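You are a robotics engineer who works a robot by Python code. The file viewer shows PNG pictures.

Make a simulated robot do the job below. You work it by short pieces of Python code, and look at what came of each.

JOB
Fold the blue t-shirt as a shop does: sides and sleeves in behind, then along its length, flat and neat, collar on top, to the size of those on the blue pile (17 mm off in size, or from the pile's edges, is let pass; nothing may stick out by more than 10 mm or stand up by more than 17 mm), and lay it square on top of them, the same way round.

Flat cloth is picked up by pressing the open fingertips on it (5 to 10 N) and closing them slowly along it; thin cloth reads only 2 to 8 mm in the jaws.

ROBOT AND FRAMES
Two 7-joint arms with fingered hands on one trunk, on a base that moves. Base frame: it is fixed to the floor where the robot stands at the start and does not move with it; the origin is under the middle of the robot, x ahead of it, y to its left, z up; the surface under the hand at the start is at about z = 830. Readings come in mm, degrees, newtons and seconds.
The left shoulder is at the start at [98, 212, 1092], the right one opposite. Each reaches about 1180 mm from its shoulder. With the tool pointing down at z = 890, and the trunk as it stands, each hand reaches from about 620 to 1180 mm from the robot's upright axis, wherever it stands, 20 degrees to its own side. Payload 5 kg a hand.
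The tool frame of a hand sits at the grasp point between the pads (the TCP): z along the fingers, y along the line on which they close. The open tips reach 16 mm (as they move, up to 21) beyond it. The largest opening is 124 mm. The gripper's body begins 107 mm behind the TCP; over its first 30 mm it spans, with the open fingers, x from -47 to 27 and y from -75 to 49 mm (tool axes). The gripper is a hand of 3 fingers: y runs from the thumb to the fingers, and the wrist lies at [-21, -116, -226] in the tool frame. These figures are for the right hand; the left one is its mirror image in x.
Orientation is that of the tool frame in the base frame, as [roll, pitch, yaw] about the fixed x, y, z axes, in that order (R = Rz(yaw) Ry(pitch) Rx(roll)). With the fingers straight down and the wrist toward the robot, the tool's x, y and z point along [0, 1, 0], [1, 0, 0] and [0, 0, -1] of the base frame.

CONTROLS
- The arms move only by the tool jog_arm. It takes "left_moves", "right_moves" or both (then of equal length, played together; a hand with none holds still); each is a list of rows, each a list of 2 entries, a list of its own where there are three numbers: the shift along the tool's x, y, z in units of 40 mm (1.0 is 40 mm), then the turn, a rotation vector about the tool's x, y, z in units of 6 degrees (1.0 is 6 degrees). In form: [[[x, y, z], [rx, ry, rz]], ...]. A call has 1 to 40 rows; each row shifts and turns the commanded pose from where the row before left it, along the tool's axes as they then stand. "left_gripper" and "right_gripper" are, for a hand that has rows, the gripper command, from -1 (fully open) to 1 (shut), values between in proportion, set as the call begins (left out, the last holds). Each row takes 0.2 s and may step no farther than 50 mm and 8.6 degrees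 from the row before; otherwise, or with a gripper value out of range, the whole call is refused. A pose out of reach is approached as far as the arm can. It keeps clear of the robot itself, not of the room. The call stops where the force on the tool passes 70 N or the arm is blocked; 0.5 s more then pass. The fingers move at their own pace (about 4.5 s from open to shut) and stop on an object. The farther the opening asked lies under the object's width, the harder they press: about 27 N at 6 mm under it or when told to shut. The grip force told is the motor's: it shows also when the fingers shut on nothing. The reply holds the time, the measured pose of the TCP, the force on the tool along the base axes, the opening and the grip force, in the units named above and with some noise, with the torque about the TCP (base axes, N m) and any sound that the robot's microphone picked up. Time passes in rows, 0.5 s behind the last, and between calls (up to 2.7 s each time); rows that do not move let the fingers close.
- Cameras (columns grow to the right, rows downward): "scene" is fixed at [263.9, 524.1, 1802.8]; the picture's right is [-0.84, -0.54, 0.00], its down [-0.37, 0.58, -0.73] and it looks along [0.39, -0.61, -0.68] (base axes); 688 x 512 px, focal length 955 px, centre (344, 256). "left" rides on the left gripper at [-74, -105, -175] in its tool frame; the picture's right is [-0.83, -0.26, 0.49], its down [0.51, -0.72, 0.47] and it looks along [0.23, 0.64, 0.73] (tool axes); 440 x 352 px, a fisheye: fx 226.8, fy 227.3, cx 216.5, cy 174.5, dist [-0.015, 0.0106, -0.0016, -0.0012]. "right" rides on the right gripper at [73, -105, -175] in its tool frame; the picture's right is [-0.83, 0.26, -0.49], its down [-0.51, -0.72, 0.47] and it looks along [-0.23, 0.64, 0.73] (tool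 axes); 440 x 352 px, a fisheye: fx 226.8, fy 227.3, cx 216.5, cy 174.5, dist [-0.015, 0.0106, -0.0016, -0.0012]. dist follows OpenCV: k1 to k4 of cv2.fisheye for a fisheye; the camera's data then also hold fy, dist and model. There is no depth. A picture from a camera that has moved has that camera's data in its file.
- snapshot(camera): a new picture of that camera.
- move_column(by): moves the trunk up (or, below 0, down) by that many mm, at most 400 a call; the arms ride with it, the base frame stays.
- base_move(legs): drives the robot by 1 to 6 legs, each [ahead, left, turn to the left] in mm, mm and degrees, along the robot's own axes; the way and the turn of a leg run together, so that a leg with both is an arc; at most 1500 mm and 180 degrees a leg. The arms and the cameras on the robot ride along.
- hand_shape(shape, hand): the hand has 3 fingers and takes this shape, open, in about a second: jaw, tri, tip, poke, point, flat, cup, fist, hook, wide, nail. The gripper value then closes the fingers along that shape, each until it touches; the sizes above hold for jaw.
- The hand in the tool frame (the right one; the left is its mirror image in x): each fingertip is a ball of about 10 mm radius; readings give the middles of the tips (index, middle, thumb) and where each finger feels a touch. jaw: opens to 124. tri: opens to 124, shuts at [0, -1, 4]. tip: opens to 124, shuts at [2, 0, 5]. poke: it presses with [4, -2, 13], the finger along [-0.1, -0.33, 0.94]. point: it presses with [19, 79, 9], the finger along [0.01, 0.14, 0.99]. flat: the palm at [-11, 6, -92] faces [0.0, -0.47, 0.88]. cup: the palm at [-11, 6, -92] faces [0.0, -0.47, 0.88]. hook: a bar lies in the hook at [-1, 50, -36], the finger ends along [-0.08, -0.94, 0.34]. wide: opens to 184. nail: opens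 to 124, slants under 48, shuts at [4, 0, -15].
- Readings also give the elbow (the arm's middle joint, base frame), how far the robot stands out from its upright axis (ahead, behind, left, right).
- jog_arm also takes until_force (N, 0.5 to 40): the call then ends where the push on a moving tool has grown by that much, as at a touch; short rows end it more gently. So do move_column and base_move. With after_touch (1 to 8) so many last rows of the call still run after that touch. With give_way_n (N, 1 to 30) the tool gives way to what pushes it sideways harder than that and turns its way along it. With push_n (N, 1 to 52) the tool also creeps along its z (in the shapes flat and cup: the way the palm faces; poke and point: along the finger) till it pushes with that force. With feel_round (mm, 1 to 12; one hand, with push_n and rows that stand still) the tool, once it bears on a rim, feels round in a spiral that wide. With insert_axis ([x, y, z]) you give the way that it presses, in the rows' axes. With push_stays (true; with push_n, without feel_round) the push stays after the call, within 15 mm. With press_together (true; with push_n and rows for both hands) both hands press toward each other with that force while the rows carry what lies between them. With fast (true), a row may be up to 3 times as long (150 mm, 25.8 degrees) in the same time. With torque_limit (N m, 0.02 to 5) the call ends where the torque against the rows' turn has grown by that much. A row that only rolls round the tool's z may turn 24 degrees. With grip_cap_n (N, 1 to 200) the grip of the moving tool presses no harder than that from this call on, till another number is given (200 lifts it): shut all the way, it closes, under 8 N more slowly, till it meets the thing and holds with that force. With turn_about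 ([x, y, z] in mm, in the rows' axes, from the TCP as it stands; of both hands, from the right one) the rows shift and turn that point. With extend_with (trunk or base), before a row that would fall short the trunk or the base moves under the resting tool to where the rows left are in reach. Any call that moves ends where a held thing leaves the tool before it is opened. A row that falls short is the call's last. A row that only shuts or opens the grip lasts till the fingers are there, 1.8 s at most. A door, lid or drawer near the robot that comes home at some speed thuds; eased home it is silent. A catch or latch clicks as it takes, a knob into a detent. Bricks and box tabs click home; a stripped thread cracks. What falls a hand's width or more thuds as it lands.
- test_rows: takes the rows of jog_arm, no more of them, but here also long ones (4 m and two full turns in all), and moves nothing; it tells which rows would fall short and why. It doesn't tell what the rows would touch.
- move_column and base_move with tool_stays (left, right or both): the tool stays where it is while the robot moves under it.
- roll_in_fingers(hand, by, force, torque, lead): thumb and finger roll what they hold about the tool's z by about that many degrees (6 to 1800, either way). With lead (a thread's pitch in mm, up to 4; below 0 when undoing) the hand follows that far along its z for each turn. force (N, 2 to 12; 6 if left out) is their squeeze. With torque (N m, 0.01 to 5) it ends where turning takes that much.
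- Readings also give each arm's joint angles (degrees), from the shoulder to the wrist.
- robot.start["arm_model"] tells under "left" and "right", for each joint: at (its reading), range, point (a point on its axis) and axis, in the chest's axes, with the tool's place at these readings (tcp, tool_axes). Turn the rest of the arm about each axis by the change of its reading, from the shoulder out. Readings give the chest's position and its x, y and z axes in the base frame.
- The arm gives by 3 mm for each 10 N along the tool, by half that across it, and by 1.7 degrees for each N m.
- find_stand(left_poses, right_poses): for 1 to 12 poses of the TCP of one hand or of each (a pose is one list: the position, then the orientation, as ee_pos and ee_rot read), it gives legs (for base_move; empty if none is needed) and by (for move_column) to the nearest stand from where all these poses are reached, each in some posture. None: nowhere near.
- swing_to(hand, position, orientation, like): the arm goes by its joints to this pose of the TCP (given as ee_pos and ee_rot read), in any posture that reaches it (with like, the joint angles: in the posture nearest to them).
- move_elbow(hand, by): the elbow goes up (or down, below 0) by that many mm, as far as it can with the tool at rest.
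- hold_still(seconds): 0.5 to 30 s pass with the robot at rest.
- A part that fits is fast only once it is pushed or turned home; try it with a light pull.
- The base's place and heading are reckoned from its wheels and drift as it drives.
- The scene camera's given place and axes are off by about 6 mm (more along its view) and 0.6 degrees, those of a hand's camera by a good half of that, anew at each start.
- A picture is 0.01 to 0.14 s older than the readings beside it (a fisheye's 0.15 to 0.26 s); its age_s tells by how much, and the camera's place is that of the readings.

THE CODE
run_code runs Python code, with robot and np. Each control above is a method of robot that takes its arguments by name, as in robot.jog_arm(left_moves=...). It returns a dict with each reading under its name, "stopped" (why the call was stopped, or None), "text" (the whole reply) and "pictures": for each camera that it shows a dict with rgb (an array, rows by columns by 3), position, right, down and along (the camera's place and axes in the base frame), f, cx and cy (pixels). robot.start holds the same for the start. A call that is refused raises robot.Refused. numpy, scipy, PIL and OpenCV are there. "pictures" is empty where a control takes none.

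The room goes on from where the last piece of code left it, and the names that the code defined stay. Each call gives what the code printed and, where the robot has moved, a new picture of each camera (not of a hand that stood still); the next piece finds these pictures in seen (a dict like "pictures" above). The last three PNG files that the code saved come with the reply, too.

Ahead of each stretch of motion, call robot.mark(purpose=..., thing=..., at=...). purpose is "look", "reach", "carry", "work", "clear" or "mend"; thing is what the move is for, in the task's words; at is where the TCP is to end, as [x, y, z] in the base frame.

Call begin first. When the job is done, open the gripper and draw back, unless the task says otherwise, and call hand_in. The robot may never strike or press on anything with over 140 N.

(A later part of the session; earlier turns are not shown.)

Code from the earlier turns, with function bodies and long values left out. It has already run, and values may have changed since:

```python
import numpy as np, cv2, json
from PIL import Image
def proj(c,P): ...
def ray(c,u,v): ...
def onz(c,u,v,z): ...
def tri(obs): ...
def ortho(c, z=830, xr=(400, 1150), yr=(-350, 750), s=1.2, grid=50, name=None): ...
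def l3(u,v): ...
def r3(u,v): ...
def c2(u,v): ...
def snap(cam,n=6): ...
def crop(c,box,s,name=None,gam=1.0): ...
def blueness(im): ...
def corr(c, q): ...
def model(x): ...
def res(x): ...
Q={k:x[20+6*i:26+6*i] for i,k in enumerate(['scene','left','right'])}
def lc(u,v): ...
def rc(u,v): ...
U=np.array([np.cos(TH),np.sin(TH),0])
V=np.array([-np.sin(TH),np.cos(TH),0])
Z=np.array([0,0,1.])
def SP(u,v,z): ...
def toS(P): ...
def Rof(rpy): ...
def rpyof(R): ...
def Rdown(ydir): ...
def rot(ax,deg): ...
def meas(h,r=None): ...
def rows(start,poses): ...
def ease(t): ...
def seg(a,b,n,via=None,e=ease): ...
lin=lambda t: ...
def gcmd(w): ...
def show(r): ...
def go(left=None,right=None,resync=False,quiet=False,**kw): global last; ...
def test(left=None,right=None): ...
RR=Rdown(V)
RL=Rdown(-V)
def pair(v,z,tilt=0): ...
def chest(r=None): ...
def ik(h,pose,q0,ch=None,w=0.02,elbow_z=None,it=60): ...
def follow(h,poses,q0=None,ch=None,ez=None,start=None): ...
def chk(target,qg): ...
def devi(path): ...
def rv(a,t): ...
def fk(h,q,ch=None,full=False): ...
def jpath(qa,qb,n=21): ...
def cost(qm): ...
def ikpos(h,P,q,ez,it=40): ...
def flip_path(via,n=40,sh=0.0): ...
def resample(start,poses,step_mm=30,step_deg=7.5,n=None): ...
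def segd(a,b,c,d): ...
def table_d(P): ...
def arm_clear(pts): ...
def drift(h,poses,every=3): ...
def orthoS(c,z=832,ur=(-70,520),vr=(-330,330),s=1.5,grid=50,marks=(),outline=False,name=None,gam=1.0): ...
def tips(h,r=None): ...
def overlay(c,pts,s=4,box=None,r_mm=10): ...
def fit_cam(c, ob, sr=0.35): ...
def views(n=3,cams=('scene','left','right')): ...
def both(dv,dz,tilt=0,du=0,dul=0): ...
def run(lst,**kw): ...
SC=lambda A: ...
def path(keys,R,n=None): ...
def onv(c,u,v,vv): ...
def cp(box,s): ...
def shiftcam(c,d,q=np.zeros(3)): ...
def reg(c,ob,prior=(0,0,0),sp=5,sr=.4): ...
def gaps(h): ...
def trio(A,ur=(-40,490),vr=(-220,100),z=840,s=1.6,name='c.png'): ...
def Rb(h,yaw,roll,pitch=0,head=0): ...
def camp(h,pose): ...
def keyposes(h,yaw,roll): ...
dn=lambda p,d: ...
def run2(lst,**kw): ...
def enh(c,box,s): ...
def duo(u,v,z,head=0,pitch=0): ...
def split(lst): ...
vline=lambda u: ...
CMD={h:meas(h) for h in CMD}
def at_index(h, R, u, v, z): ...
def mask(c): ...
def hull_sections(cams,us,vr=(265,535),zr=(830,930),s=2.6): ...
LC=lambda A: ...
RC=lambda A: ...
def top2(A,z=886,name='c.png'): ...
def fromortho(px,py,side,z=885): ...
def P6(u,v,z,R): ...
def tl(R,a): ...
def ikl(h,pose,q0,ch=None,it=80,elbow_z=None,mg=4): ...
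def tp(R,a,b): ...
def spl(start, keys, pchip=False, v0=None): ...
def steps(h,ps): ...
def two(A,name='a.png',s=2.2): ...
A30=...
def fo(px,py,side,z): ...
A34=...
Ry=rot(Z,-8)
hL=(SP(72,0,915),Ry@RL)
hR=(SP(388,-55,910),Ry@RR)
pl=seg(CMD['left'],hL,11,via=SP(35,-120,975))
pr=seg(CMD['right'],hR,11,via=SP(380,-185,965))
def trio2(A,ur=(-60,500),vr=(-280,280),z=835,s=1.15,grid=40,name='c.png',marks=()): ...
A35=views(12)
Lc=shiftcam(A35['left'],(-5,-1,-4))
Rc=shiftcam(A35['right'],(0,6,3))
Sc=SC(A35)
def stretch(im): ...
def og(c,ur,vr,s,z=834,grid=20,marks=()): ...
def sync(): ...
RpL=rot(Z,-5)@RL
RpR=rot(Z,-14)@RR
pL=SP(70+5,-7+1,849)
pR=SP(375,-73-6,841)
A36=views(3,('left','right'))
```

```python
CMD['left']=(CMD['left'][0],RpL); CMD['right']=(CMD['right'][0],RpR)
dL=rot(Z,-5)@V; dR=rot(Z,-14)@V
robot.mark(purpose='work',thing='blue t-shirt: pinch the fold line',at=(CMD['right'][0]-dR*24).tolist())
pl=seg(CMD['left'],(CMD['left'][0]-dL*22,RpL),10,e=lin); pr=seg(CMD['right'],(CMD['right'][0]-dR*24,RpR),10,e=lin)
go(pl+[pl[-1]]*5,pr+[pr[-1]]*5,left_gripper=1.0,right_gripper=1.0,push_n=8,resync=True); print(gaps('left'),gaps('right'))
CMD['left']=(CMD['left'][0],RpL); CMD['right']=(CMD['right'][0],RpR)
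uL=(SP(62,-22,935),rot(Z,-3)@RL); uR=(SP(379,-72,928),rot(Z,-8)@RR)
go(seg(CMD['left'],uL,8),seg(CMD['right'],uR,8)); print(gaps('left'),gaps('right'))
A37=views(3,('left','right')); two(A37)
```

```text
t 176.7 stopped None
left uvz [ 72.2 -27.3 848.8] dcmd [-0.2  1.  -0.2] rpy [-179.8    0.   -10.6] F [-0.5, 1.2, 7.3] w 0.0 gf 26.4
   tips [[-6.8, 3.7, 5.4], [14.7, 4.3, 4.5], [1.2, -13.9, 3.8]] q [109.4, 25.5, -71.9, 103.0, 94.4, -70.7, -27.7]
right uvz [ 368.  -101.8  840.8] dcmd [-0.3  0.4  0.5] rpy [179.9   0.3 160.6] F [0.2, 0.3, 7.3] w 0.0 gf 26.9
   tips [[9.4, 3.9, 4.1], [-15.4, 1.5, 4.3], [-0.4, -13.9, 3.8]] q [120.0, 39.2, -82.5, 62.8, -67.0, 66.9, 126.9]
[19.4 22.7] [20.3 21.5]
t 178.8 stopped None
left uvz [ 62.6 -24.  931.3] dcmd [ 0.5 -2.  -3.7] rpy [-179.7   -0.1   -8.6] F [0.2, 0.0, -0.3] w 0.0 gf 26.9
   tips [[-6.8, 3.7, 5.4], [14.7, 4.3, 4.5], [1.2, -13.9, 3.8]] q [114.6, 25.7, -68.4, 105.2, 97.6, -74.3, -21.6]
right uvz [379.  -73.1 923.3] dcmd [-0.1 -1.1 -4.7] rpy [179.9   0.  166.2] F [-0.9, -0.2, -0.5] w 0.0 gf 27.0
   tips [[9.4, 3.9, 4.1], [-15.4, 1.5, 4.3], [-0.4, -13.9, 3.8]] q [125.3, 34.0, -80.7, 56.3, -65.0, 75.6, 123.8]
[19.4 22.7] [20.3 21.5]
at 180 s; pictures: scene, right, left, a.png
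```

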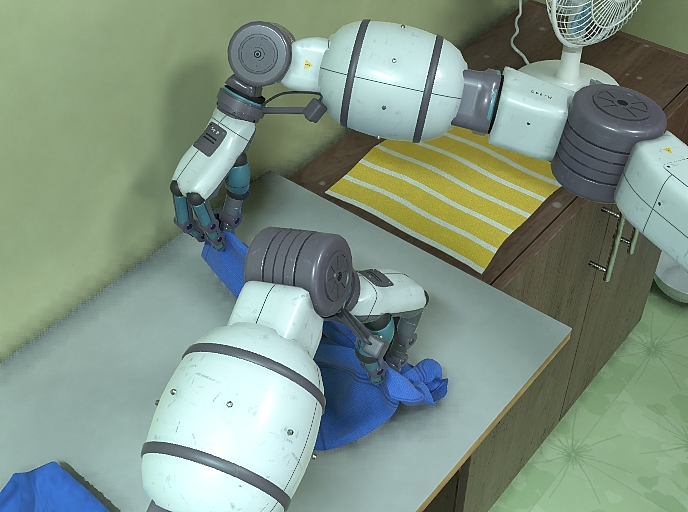

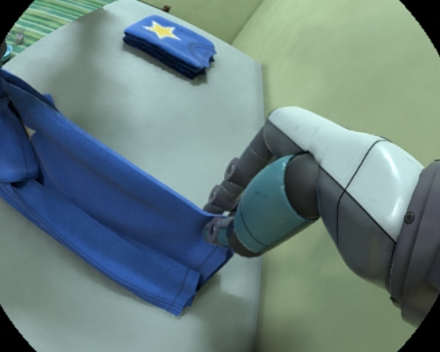

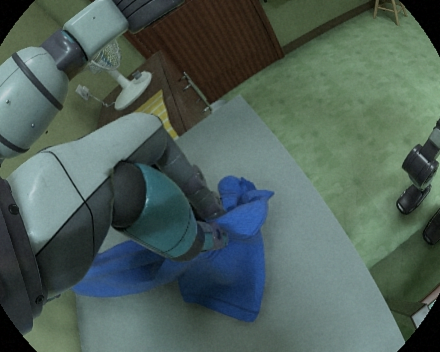

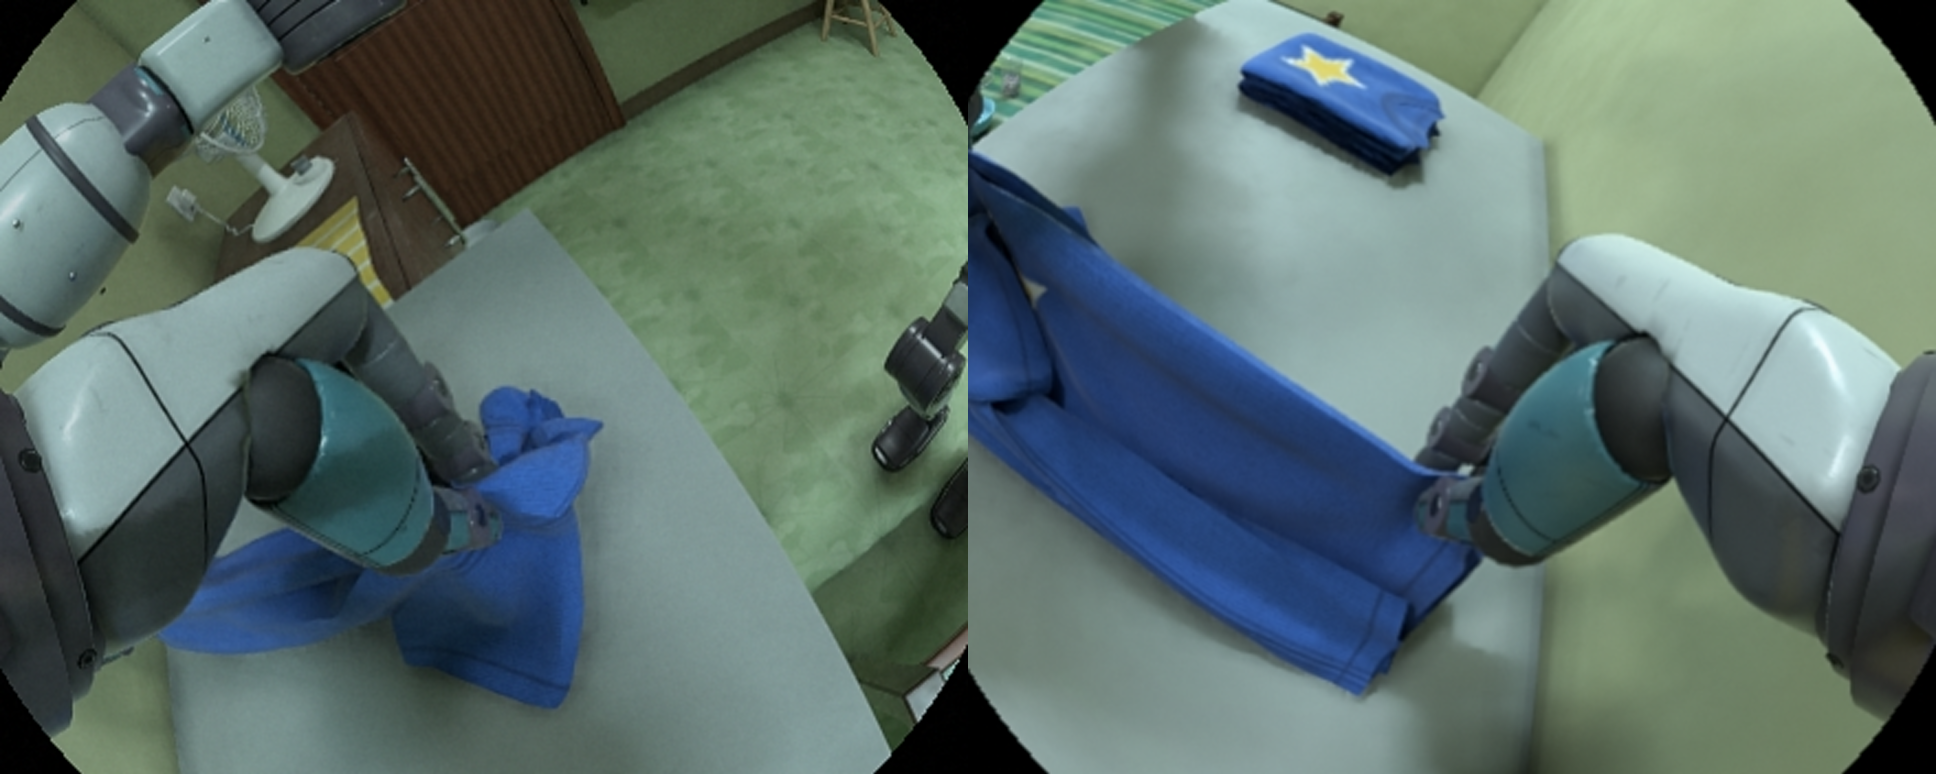

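```python
eL=(SP(52,232,1228),tp(RL,-18,0)); eR=(SP(377,225,1221),tp(RR,32,12))
pl=spl(CMD['left'],[(7,(SP(57,25,1050),tp(RL,-6,0))),(14,(SP(53,150,1175),tp(RL,-14,0))),(21,eL)])
pr=spl(CMD['right'],[(7,(SP(379,5,1043),rot(Z,-2)@tp(RR,12,5))),(14,(SP(377,141,1168),tp(RR,26,10))),(21,eR)])
print(steps('left',pl),steps('right',pr),[round(np.linalg.norm(a[0]-b[0])) for a,b in zip(pl,pr)])
drift('right',pr,5); drift('left',pl,5)
r=test(pl,pr)
if r['text'].startswith('every row'):
    robot.mark(purpose='work',thing='blue t-shirt: lift by the fold line so that the first side folds behind',at=eR[0].tolist())
    go(pl,pr); print(gaps('left'),gaps('right'))
    A38=views(4); two(A38); Image.fromarray(crop(A38['scene'],(0,100,400,512),2.4,gam=.8)).save('b.png')
```

```text
(26.2, 1.3) (28.7, 2.8) [321, 321, 321, 321, 322, 322, 323, 323, 323, 324, 324, 324, 324, 324, 324, 325, 325, 325, 325, 325, 325]
right 0 [126.  34. -80.  56. -65.  76. 124.] err 0 elbow [ 515. -448. 1099.] clear 273
right 5 [128.  31. -75.  56. -60.  75. 121.] err 0 elbow [ 523. -432. 1120.] clear 291
right 10 [131.  26. -70.  54. -56.  70. 122.] err 0 elbow [ 539. -392. 1144.] clear 314
right 15 [133.  19. -67.  51. -55.  63. 124.] err 0 elbow [ 554. -340. 1164.] clear 334
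right 20 [134.  15. -67.  49. -55.  60. 125.] err 0 elbow [ 561. -306. 1174.] clear 344
left 0 [115.  26. -68. 105.  98. -74. -22.] err 0 elbow [ 536.  392. 1022.] clear 194
left 5 [118.  30. -62. 106. 105. -76. -20.] err 0 elbow [ 527.  422. 1053.] clear 227
left 10 [121.  37. -53. 104. 115. -80. -23.] err 0 elbow [ 499.  473. 1080.] clear 261
left 15 [122.  42. -46.  99. 124. -86. -28.] err 0 elbow [ 468.  516. 1093.] clear 285
left 20 [123.  45. -44.  95. 128. -89. -31.] err 0 elbow [ 454.  532. 1099.] clear 296
every row is in reach
left fingertips at the last pose, as now bent (base frame): [[639.0, 127.0, 1222.0], [661.0, 125.0, 1222.0], [649.0, 144.0, 1217.0]]
right fingertips at the last pose, as now bent (base frame): [[961.0, 103.0, 1213.0], [984.0, 95.0, 1215.0], [968.0, 85.0, 1206.0]]
t 184.9 stopped None
left uvz [  53.   229.9 1224.1] dcmd [ 0.7 -2.2 -3.9] rpy [162.3   0.1  -5.7] F [0.6, -0.2, -0.9] w 0.0 gf 26.6
   tips [[-6.8, 3.7, 5.4], [14.7, 4.3, 4.5], [1.2, -13.9, 3.8]] q [122.7, 44.9, -44.2, 95.5, 127.6, -88.9, -30.8]
right uvz [ 377.1  224.6 1216.5] dcmd [ 0.1 -0.4 -4.5] rpy [147.5  10.4 168.1] F [-0.9, 0.8, -0.7] w 0.0 gf 27.4
   tips [[8.9, 4.6, 6.0], [-15.4, 1.5, 4.3], [-0.4, -13.9, 3.8]] q [133.5, 15.5, -66.0, 49.2, -56.1, 60.2, 124.8]
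[19.4 22.7] [20.8 21.5]
at 186 s; pictures: scene, right, left, a.png, b.png
```

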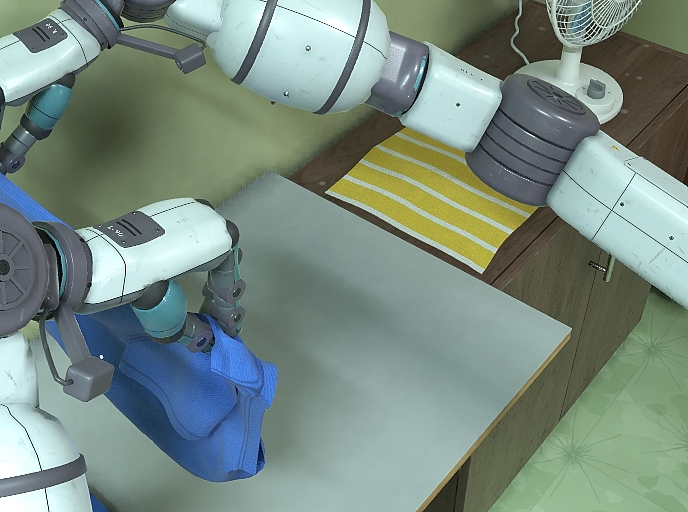

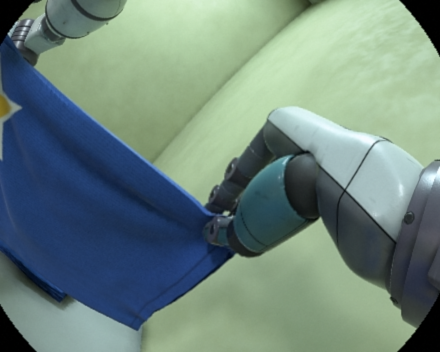

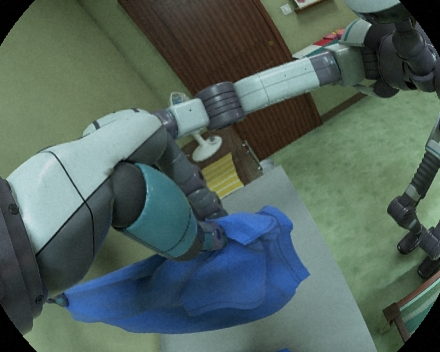

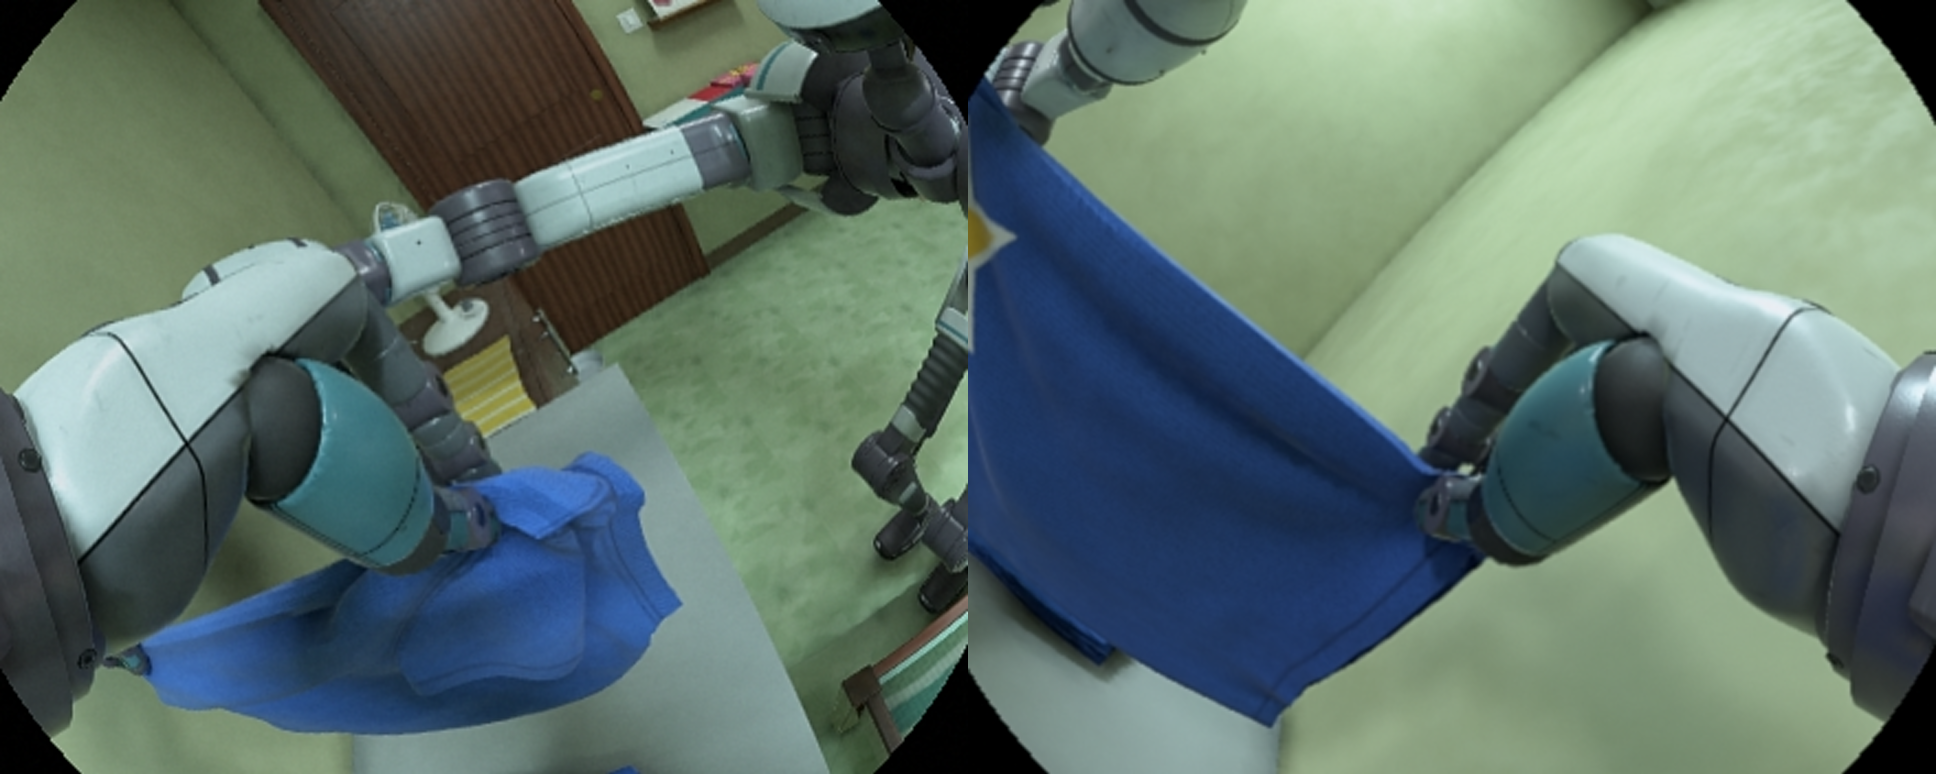

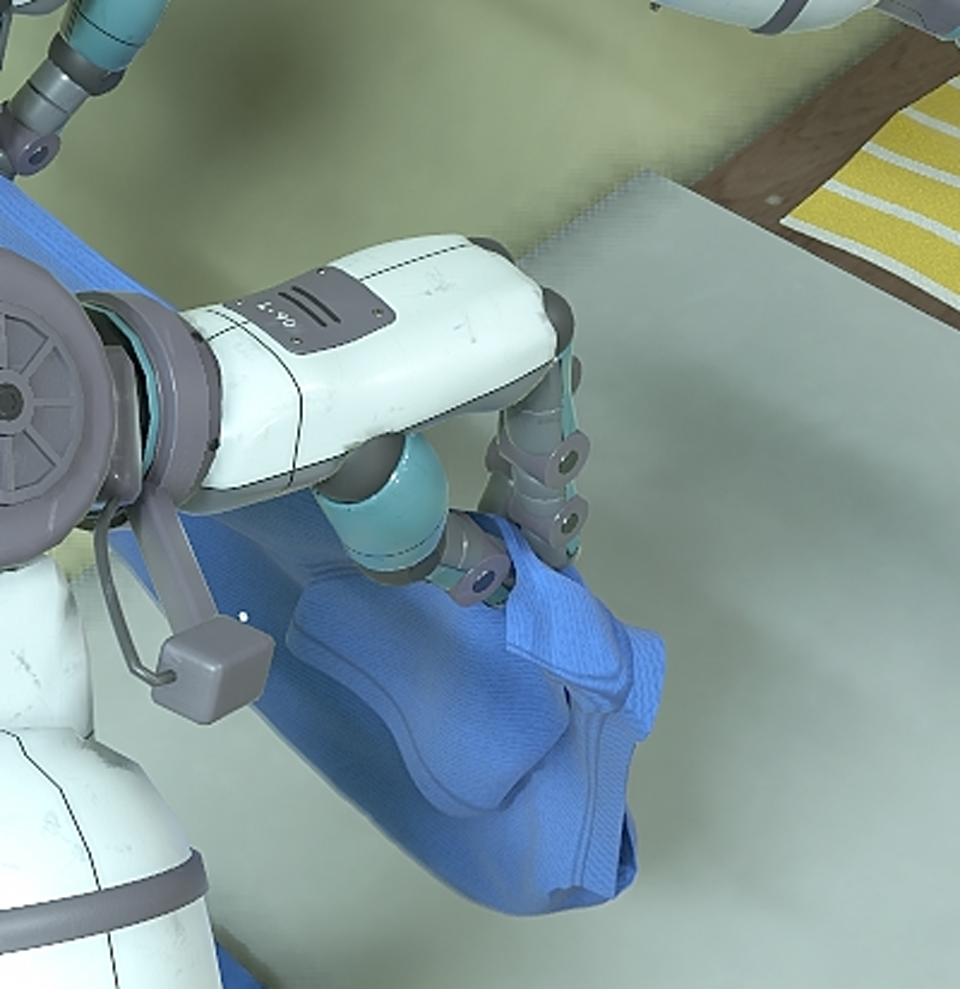

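```python
sync()
fL=(SP(55,-124,864),tp(RL,22,-8)); fR=(SP(381,-131,855),tp(RR,24,4))
pl=spl(CMD['left'],[(6,(SP(52,219,1160),tp(RL,-12,-12))),(12,(SP(52,128,1083),tp(RL,-4,-16))),(20,(SP(53,-5,968),tp(RL,10,-15))),(30,fL)])
pr=spl(CMD['right'],[(6,(SP(379,212,1153),tp(RR,30,10))),(12,(SP(380,121,1076),tp(RR,27,8))),(20,(SP(381,-12,961),tp(RR,24,6))),(30,fR)])
print(steps('left',pl),steps('right',pr),[round(np.linalg.norm(a[0]-b[0])) for a,b in zip(pl,pr)])
drift('right',pr,5); drift('left',pl,5)
r=test(pl,pr)
if r['text'].startswith('every row'):
    robot.mark(purpose='work',thing='blue t-shirt: lay it star-down with the first side folded in',at=fR[0].tolist())
    go(pl,pr); print(gaps('left'),gaps('right'))
    A39=views(5); two(A39); trio2(A39,ur=(-50,470),vr=(-170,280),s=1.4)
```

```text
(22.9, 2.9) (23.0, 0.7) [324, 325, 325, 326, 327, 327, 328, 328, 328, 328, 328, 328, 328, 328, 328, 328, 328, 328, 328, 328, 328, 328, 328, 327, 327, 327, 327, 326, 326, 326]
right 0 [133.  16. -66.  49. -56.  60. 125.] err 0 elbow [ 562. -308. 1169.] clear 339
right 5 [130.  17. -67.  52. -56.  60. 124.] err 0 elbow [ 562. -323. 1138.] clear 308
right 10 [125.  24. -67.  56. -55.  63. 121.] err 0 elbow [ 549. -376. 1103.] clear 273
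right 15 [121.  31. -67.  59. -54.  67. 116.] err 0 elbow [ 526. -426. 1070.] clear 241
right 20 [116.  36. -66.  58. -53.  70. 109.] err 0 elbow [ 503. -462. 1036.] clear 215
right 25 [111.  38. -65.  53. -51.  75. 100.] err 0 elbow [ 485. -482. 1008.] clear 195
right 29 [110.  39. -65.  50. -50.  77.  97.] err 0 elbow [ 482. -484. 1000.] clear 184
left 0 [123.  45. -44.  95. 128. -89. -31.] err 0 elbow [ 456.  531. 1098.] clear 294
left 5 [121.  42. -49.  94. 129. -94. -28.] err 0 elbow [ 470.  515. 1081.] clear 273
left 10 [120.  37. -56.  96. 124. -92. -23.] err 0 elbow [ 498.  475. 1068.] clear 250
left 15 [120.  29. -63.  98. 115. -89. -17.] err 0 elbow [ 531.  417. 1062.] clear 235
left 20 [120.  20. -71.  96. 106. -87. -12.] err 0 elbow [ 559.  342. 1058.] clear 228
left 25 [121.  10. -79.  92.  97. -85. -10.] err 0 elbow [ 574.  259. 1055.] clear 225
left 29 [121.   6. -81.  89.  94. -85.  -9.] err 0 elbow [ 576.  229. 1054.] clear 224
every row is in reach
left fingertips at the last pose, as now bent (base frame): [[607.0, -222.0, 860.0], [629.0, -224.0, 858.0], [617.0, -207.0, 867.0]]
right fingertips at the last pose, as now bent (base frame): [[928.0, -251.0, 850.0], [951.0, -258.0, 851.0], [935.0, -270.0, 845.0]]
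t 191.9 stopped None
left uvz [  56.4 -124.6  864.7] dcmd [ 1.3 -0.7  0.7] rpy [-158.     7.4   -2.5] F [0.8, 0.2, -0.3] w 0.0 gf 27.3
   tips [[-6.8, 3.7, 5.4], [14.7, 4.3, 4.5], [1.2, -14.1, 4.3]] q [120.6, 6.2, -81.4, 89.3, 94.4, -84.4, -9.0]
right uvz [ 379.1 -131.2  853.7] dcmd [-1.9 -0.  -1.3] rpy [155.8   3.9 172.4] F [-0.9, 0.6, -0.4] w 0.0 gf 27.0
   tips [[8.9, 4.6, 6.0], [-15.4, 1.5, 4.3], [0.9, -14.0, 3.9]] q [110.1, 39.2, -65.6, 50.9, -49.1, 75.6, 97.3]
[19.5 22.8] [20.4 22.5]
at 196 s; pictures: scene, right, left, a.png, c.png
```

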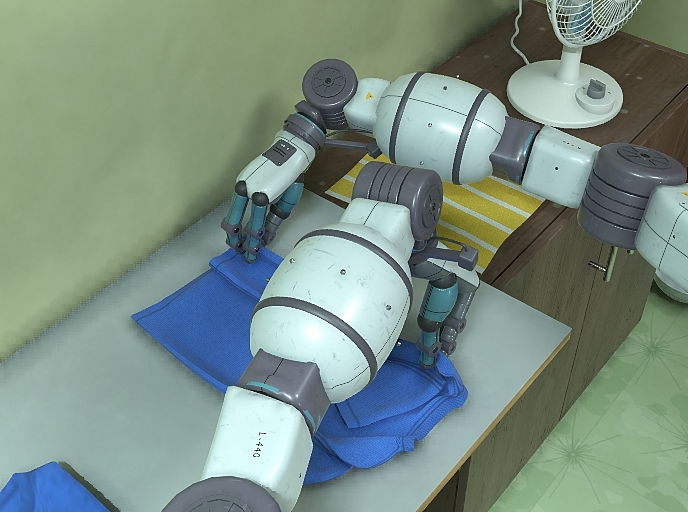

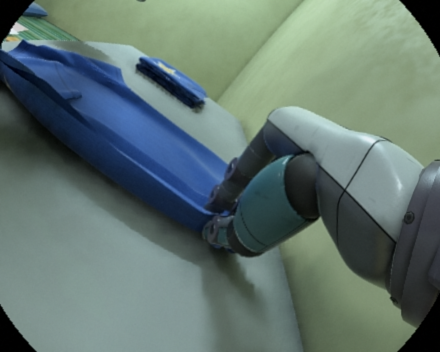

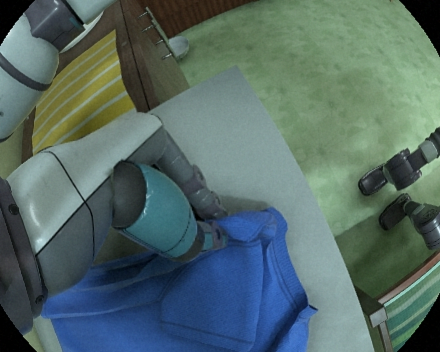

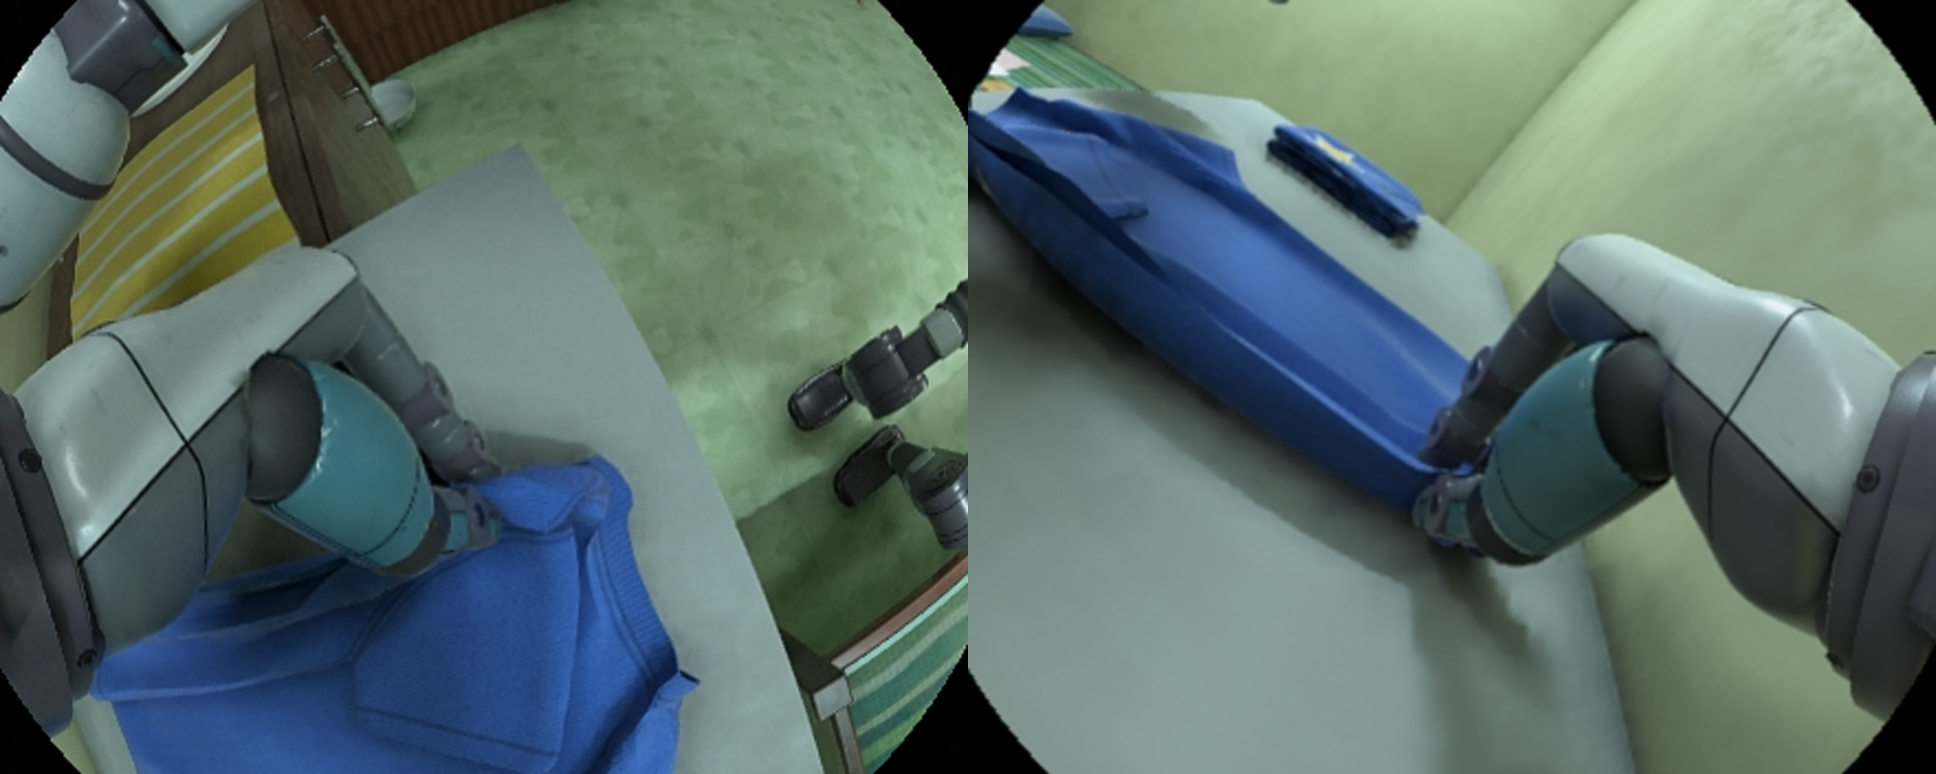

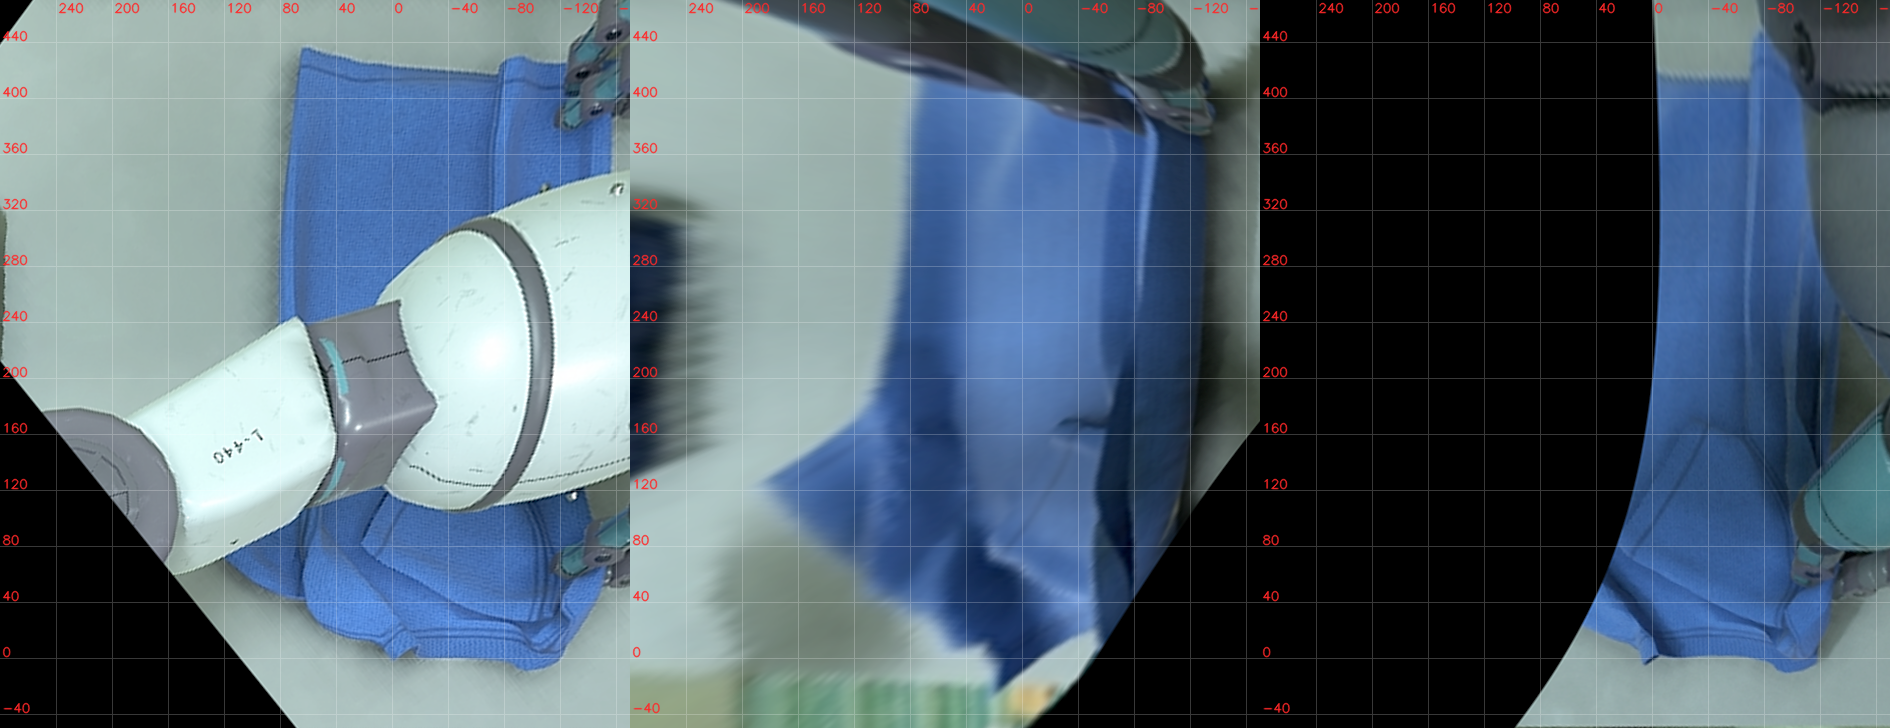

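```python
A39=views(10)
s0=corr(robot.start['pictures']['scene'],Q['scene'])
Image.fromarray(np.hstack([og(s0,(-30,480),(-290,290),1.6,grid=40),og(SC(A39),(-30,480),(-290,290),1.6,grid=40)])).save('a.png')
Image.fromarray(np.hstack([enh(A39['scene'],(120,210,320,370),4.8),enh(A39['scene'],(290,330,490,490),4.8)])).save('b.png')
Image.fromarray(np.hstack([enh(A39['right'],(0,30,260,270),3.8),enh(A39['left'],(20,112,330,352),3.8)[:,200:]])).save('c.png')
```

```text
at 198 s; pictures: a.png, b.png, c.png
```

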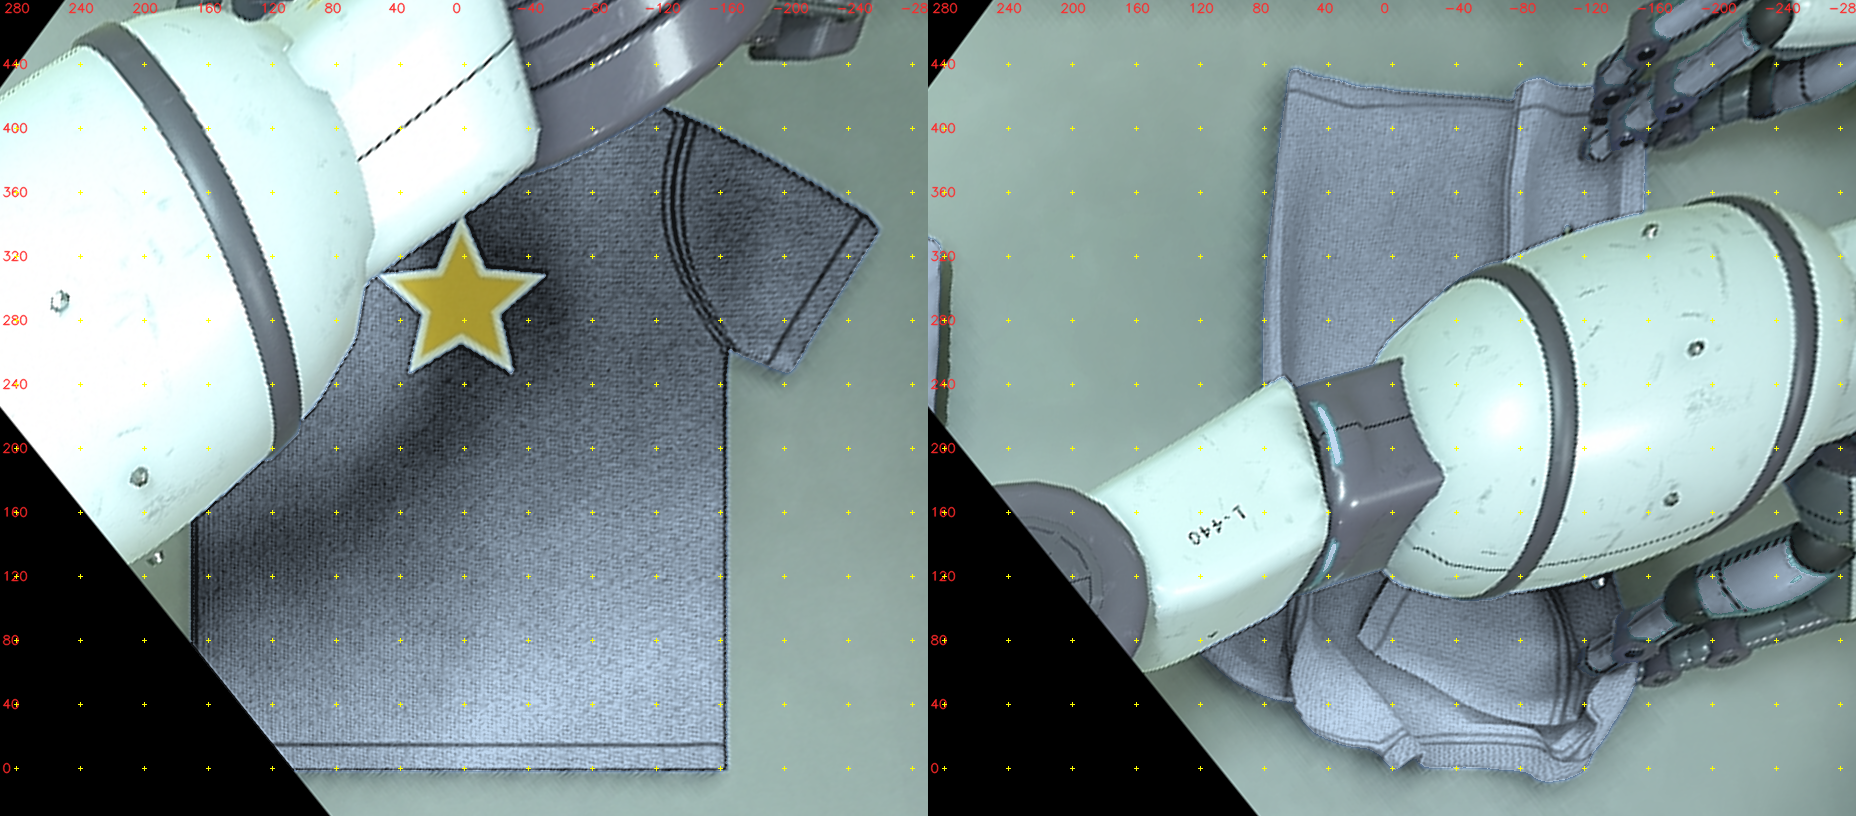

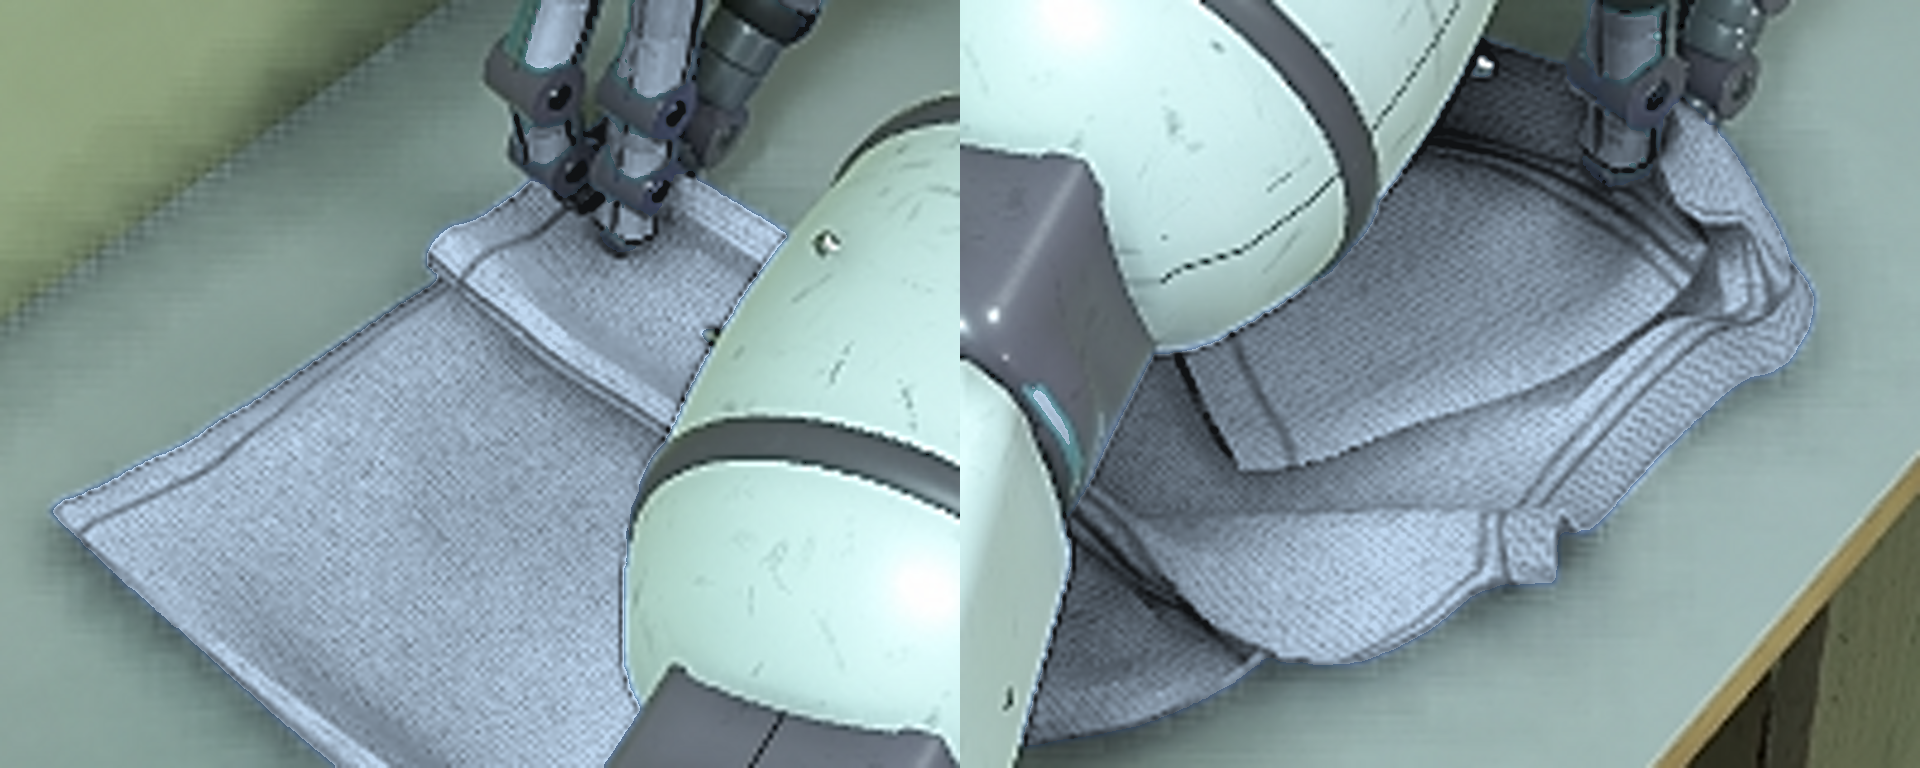

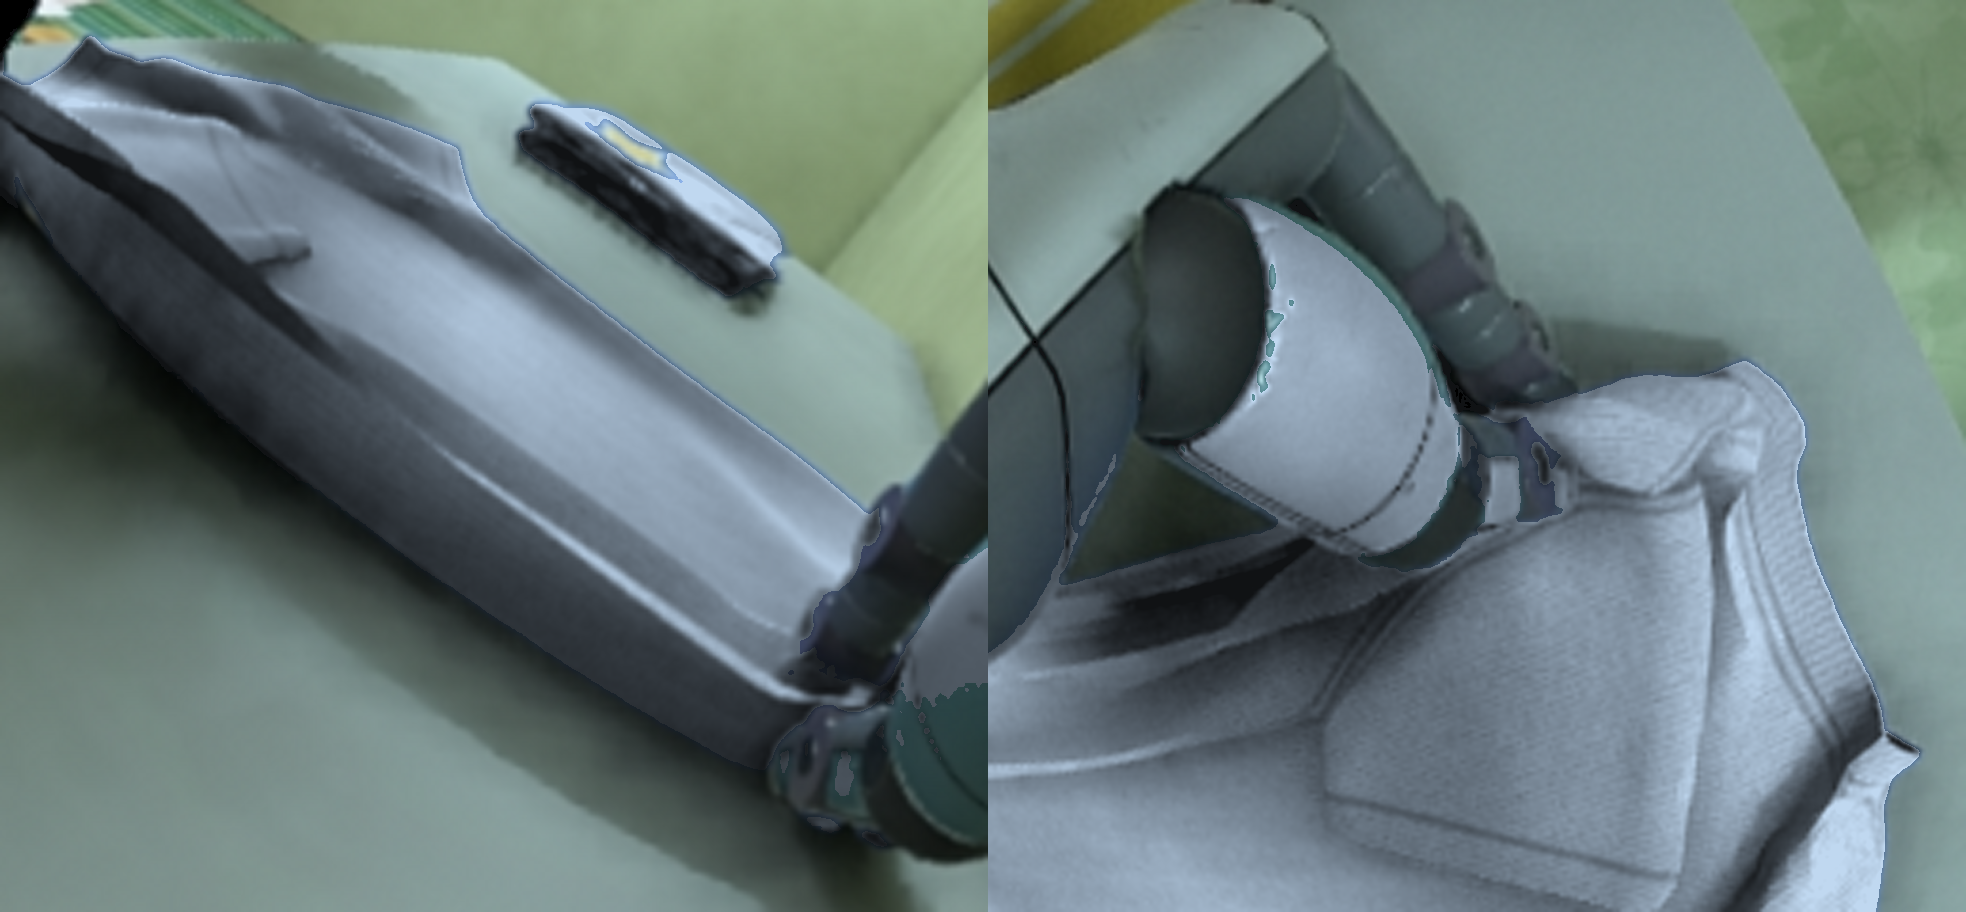

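```python
Rc=shiftcam(A38['right'],(0,6,3)); d=ray(Rc,(1272-968)/2.2,725/2.2); print(toS(Rc['position']),d@U,d@V,d@Z)
for v in (200,230,260): t=(v-toS(Rc['position'])[1])/(d@V); print(v,toS(Rc['position']+t*d))
Image.fromarray(np.hstack([enh(A38['right'],(0,130,260,352),3.7),enh(A37['right'],(0,110,260,332),3.7)])).save('a.png')
Image.fromarray(np.hstack([enh(A35['right'],(40,120,260,352),4),enh(A30['right'],(20,120,240,352),4)])).save('b.png')
Image.fromarray(np.hstack([enh(A35['scene'],(160,215,330,345),5.5),enh(A34['scene'],(150,215,320,345),5.5)])).save('c.png')
```

```text
[ 268.4   58.8 1294.6] 0.42060244079129483 0.4205841817366399 -0.8038672358501288
200 [ 409.6  200.  1024.8]
230 [439.6 230.  967.4]
260 [469.6 260.  910.1]
at 198 s; pictures: a.png, b.png, c.png
```

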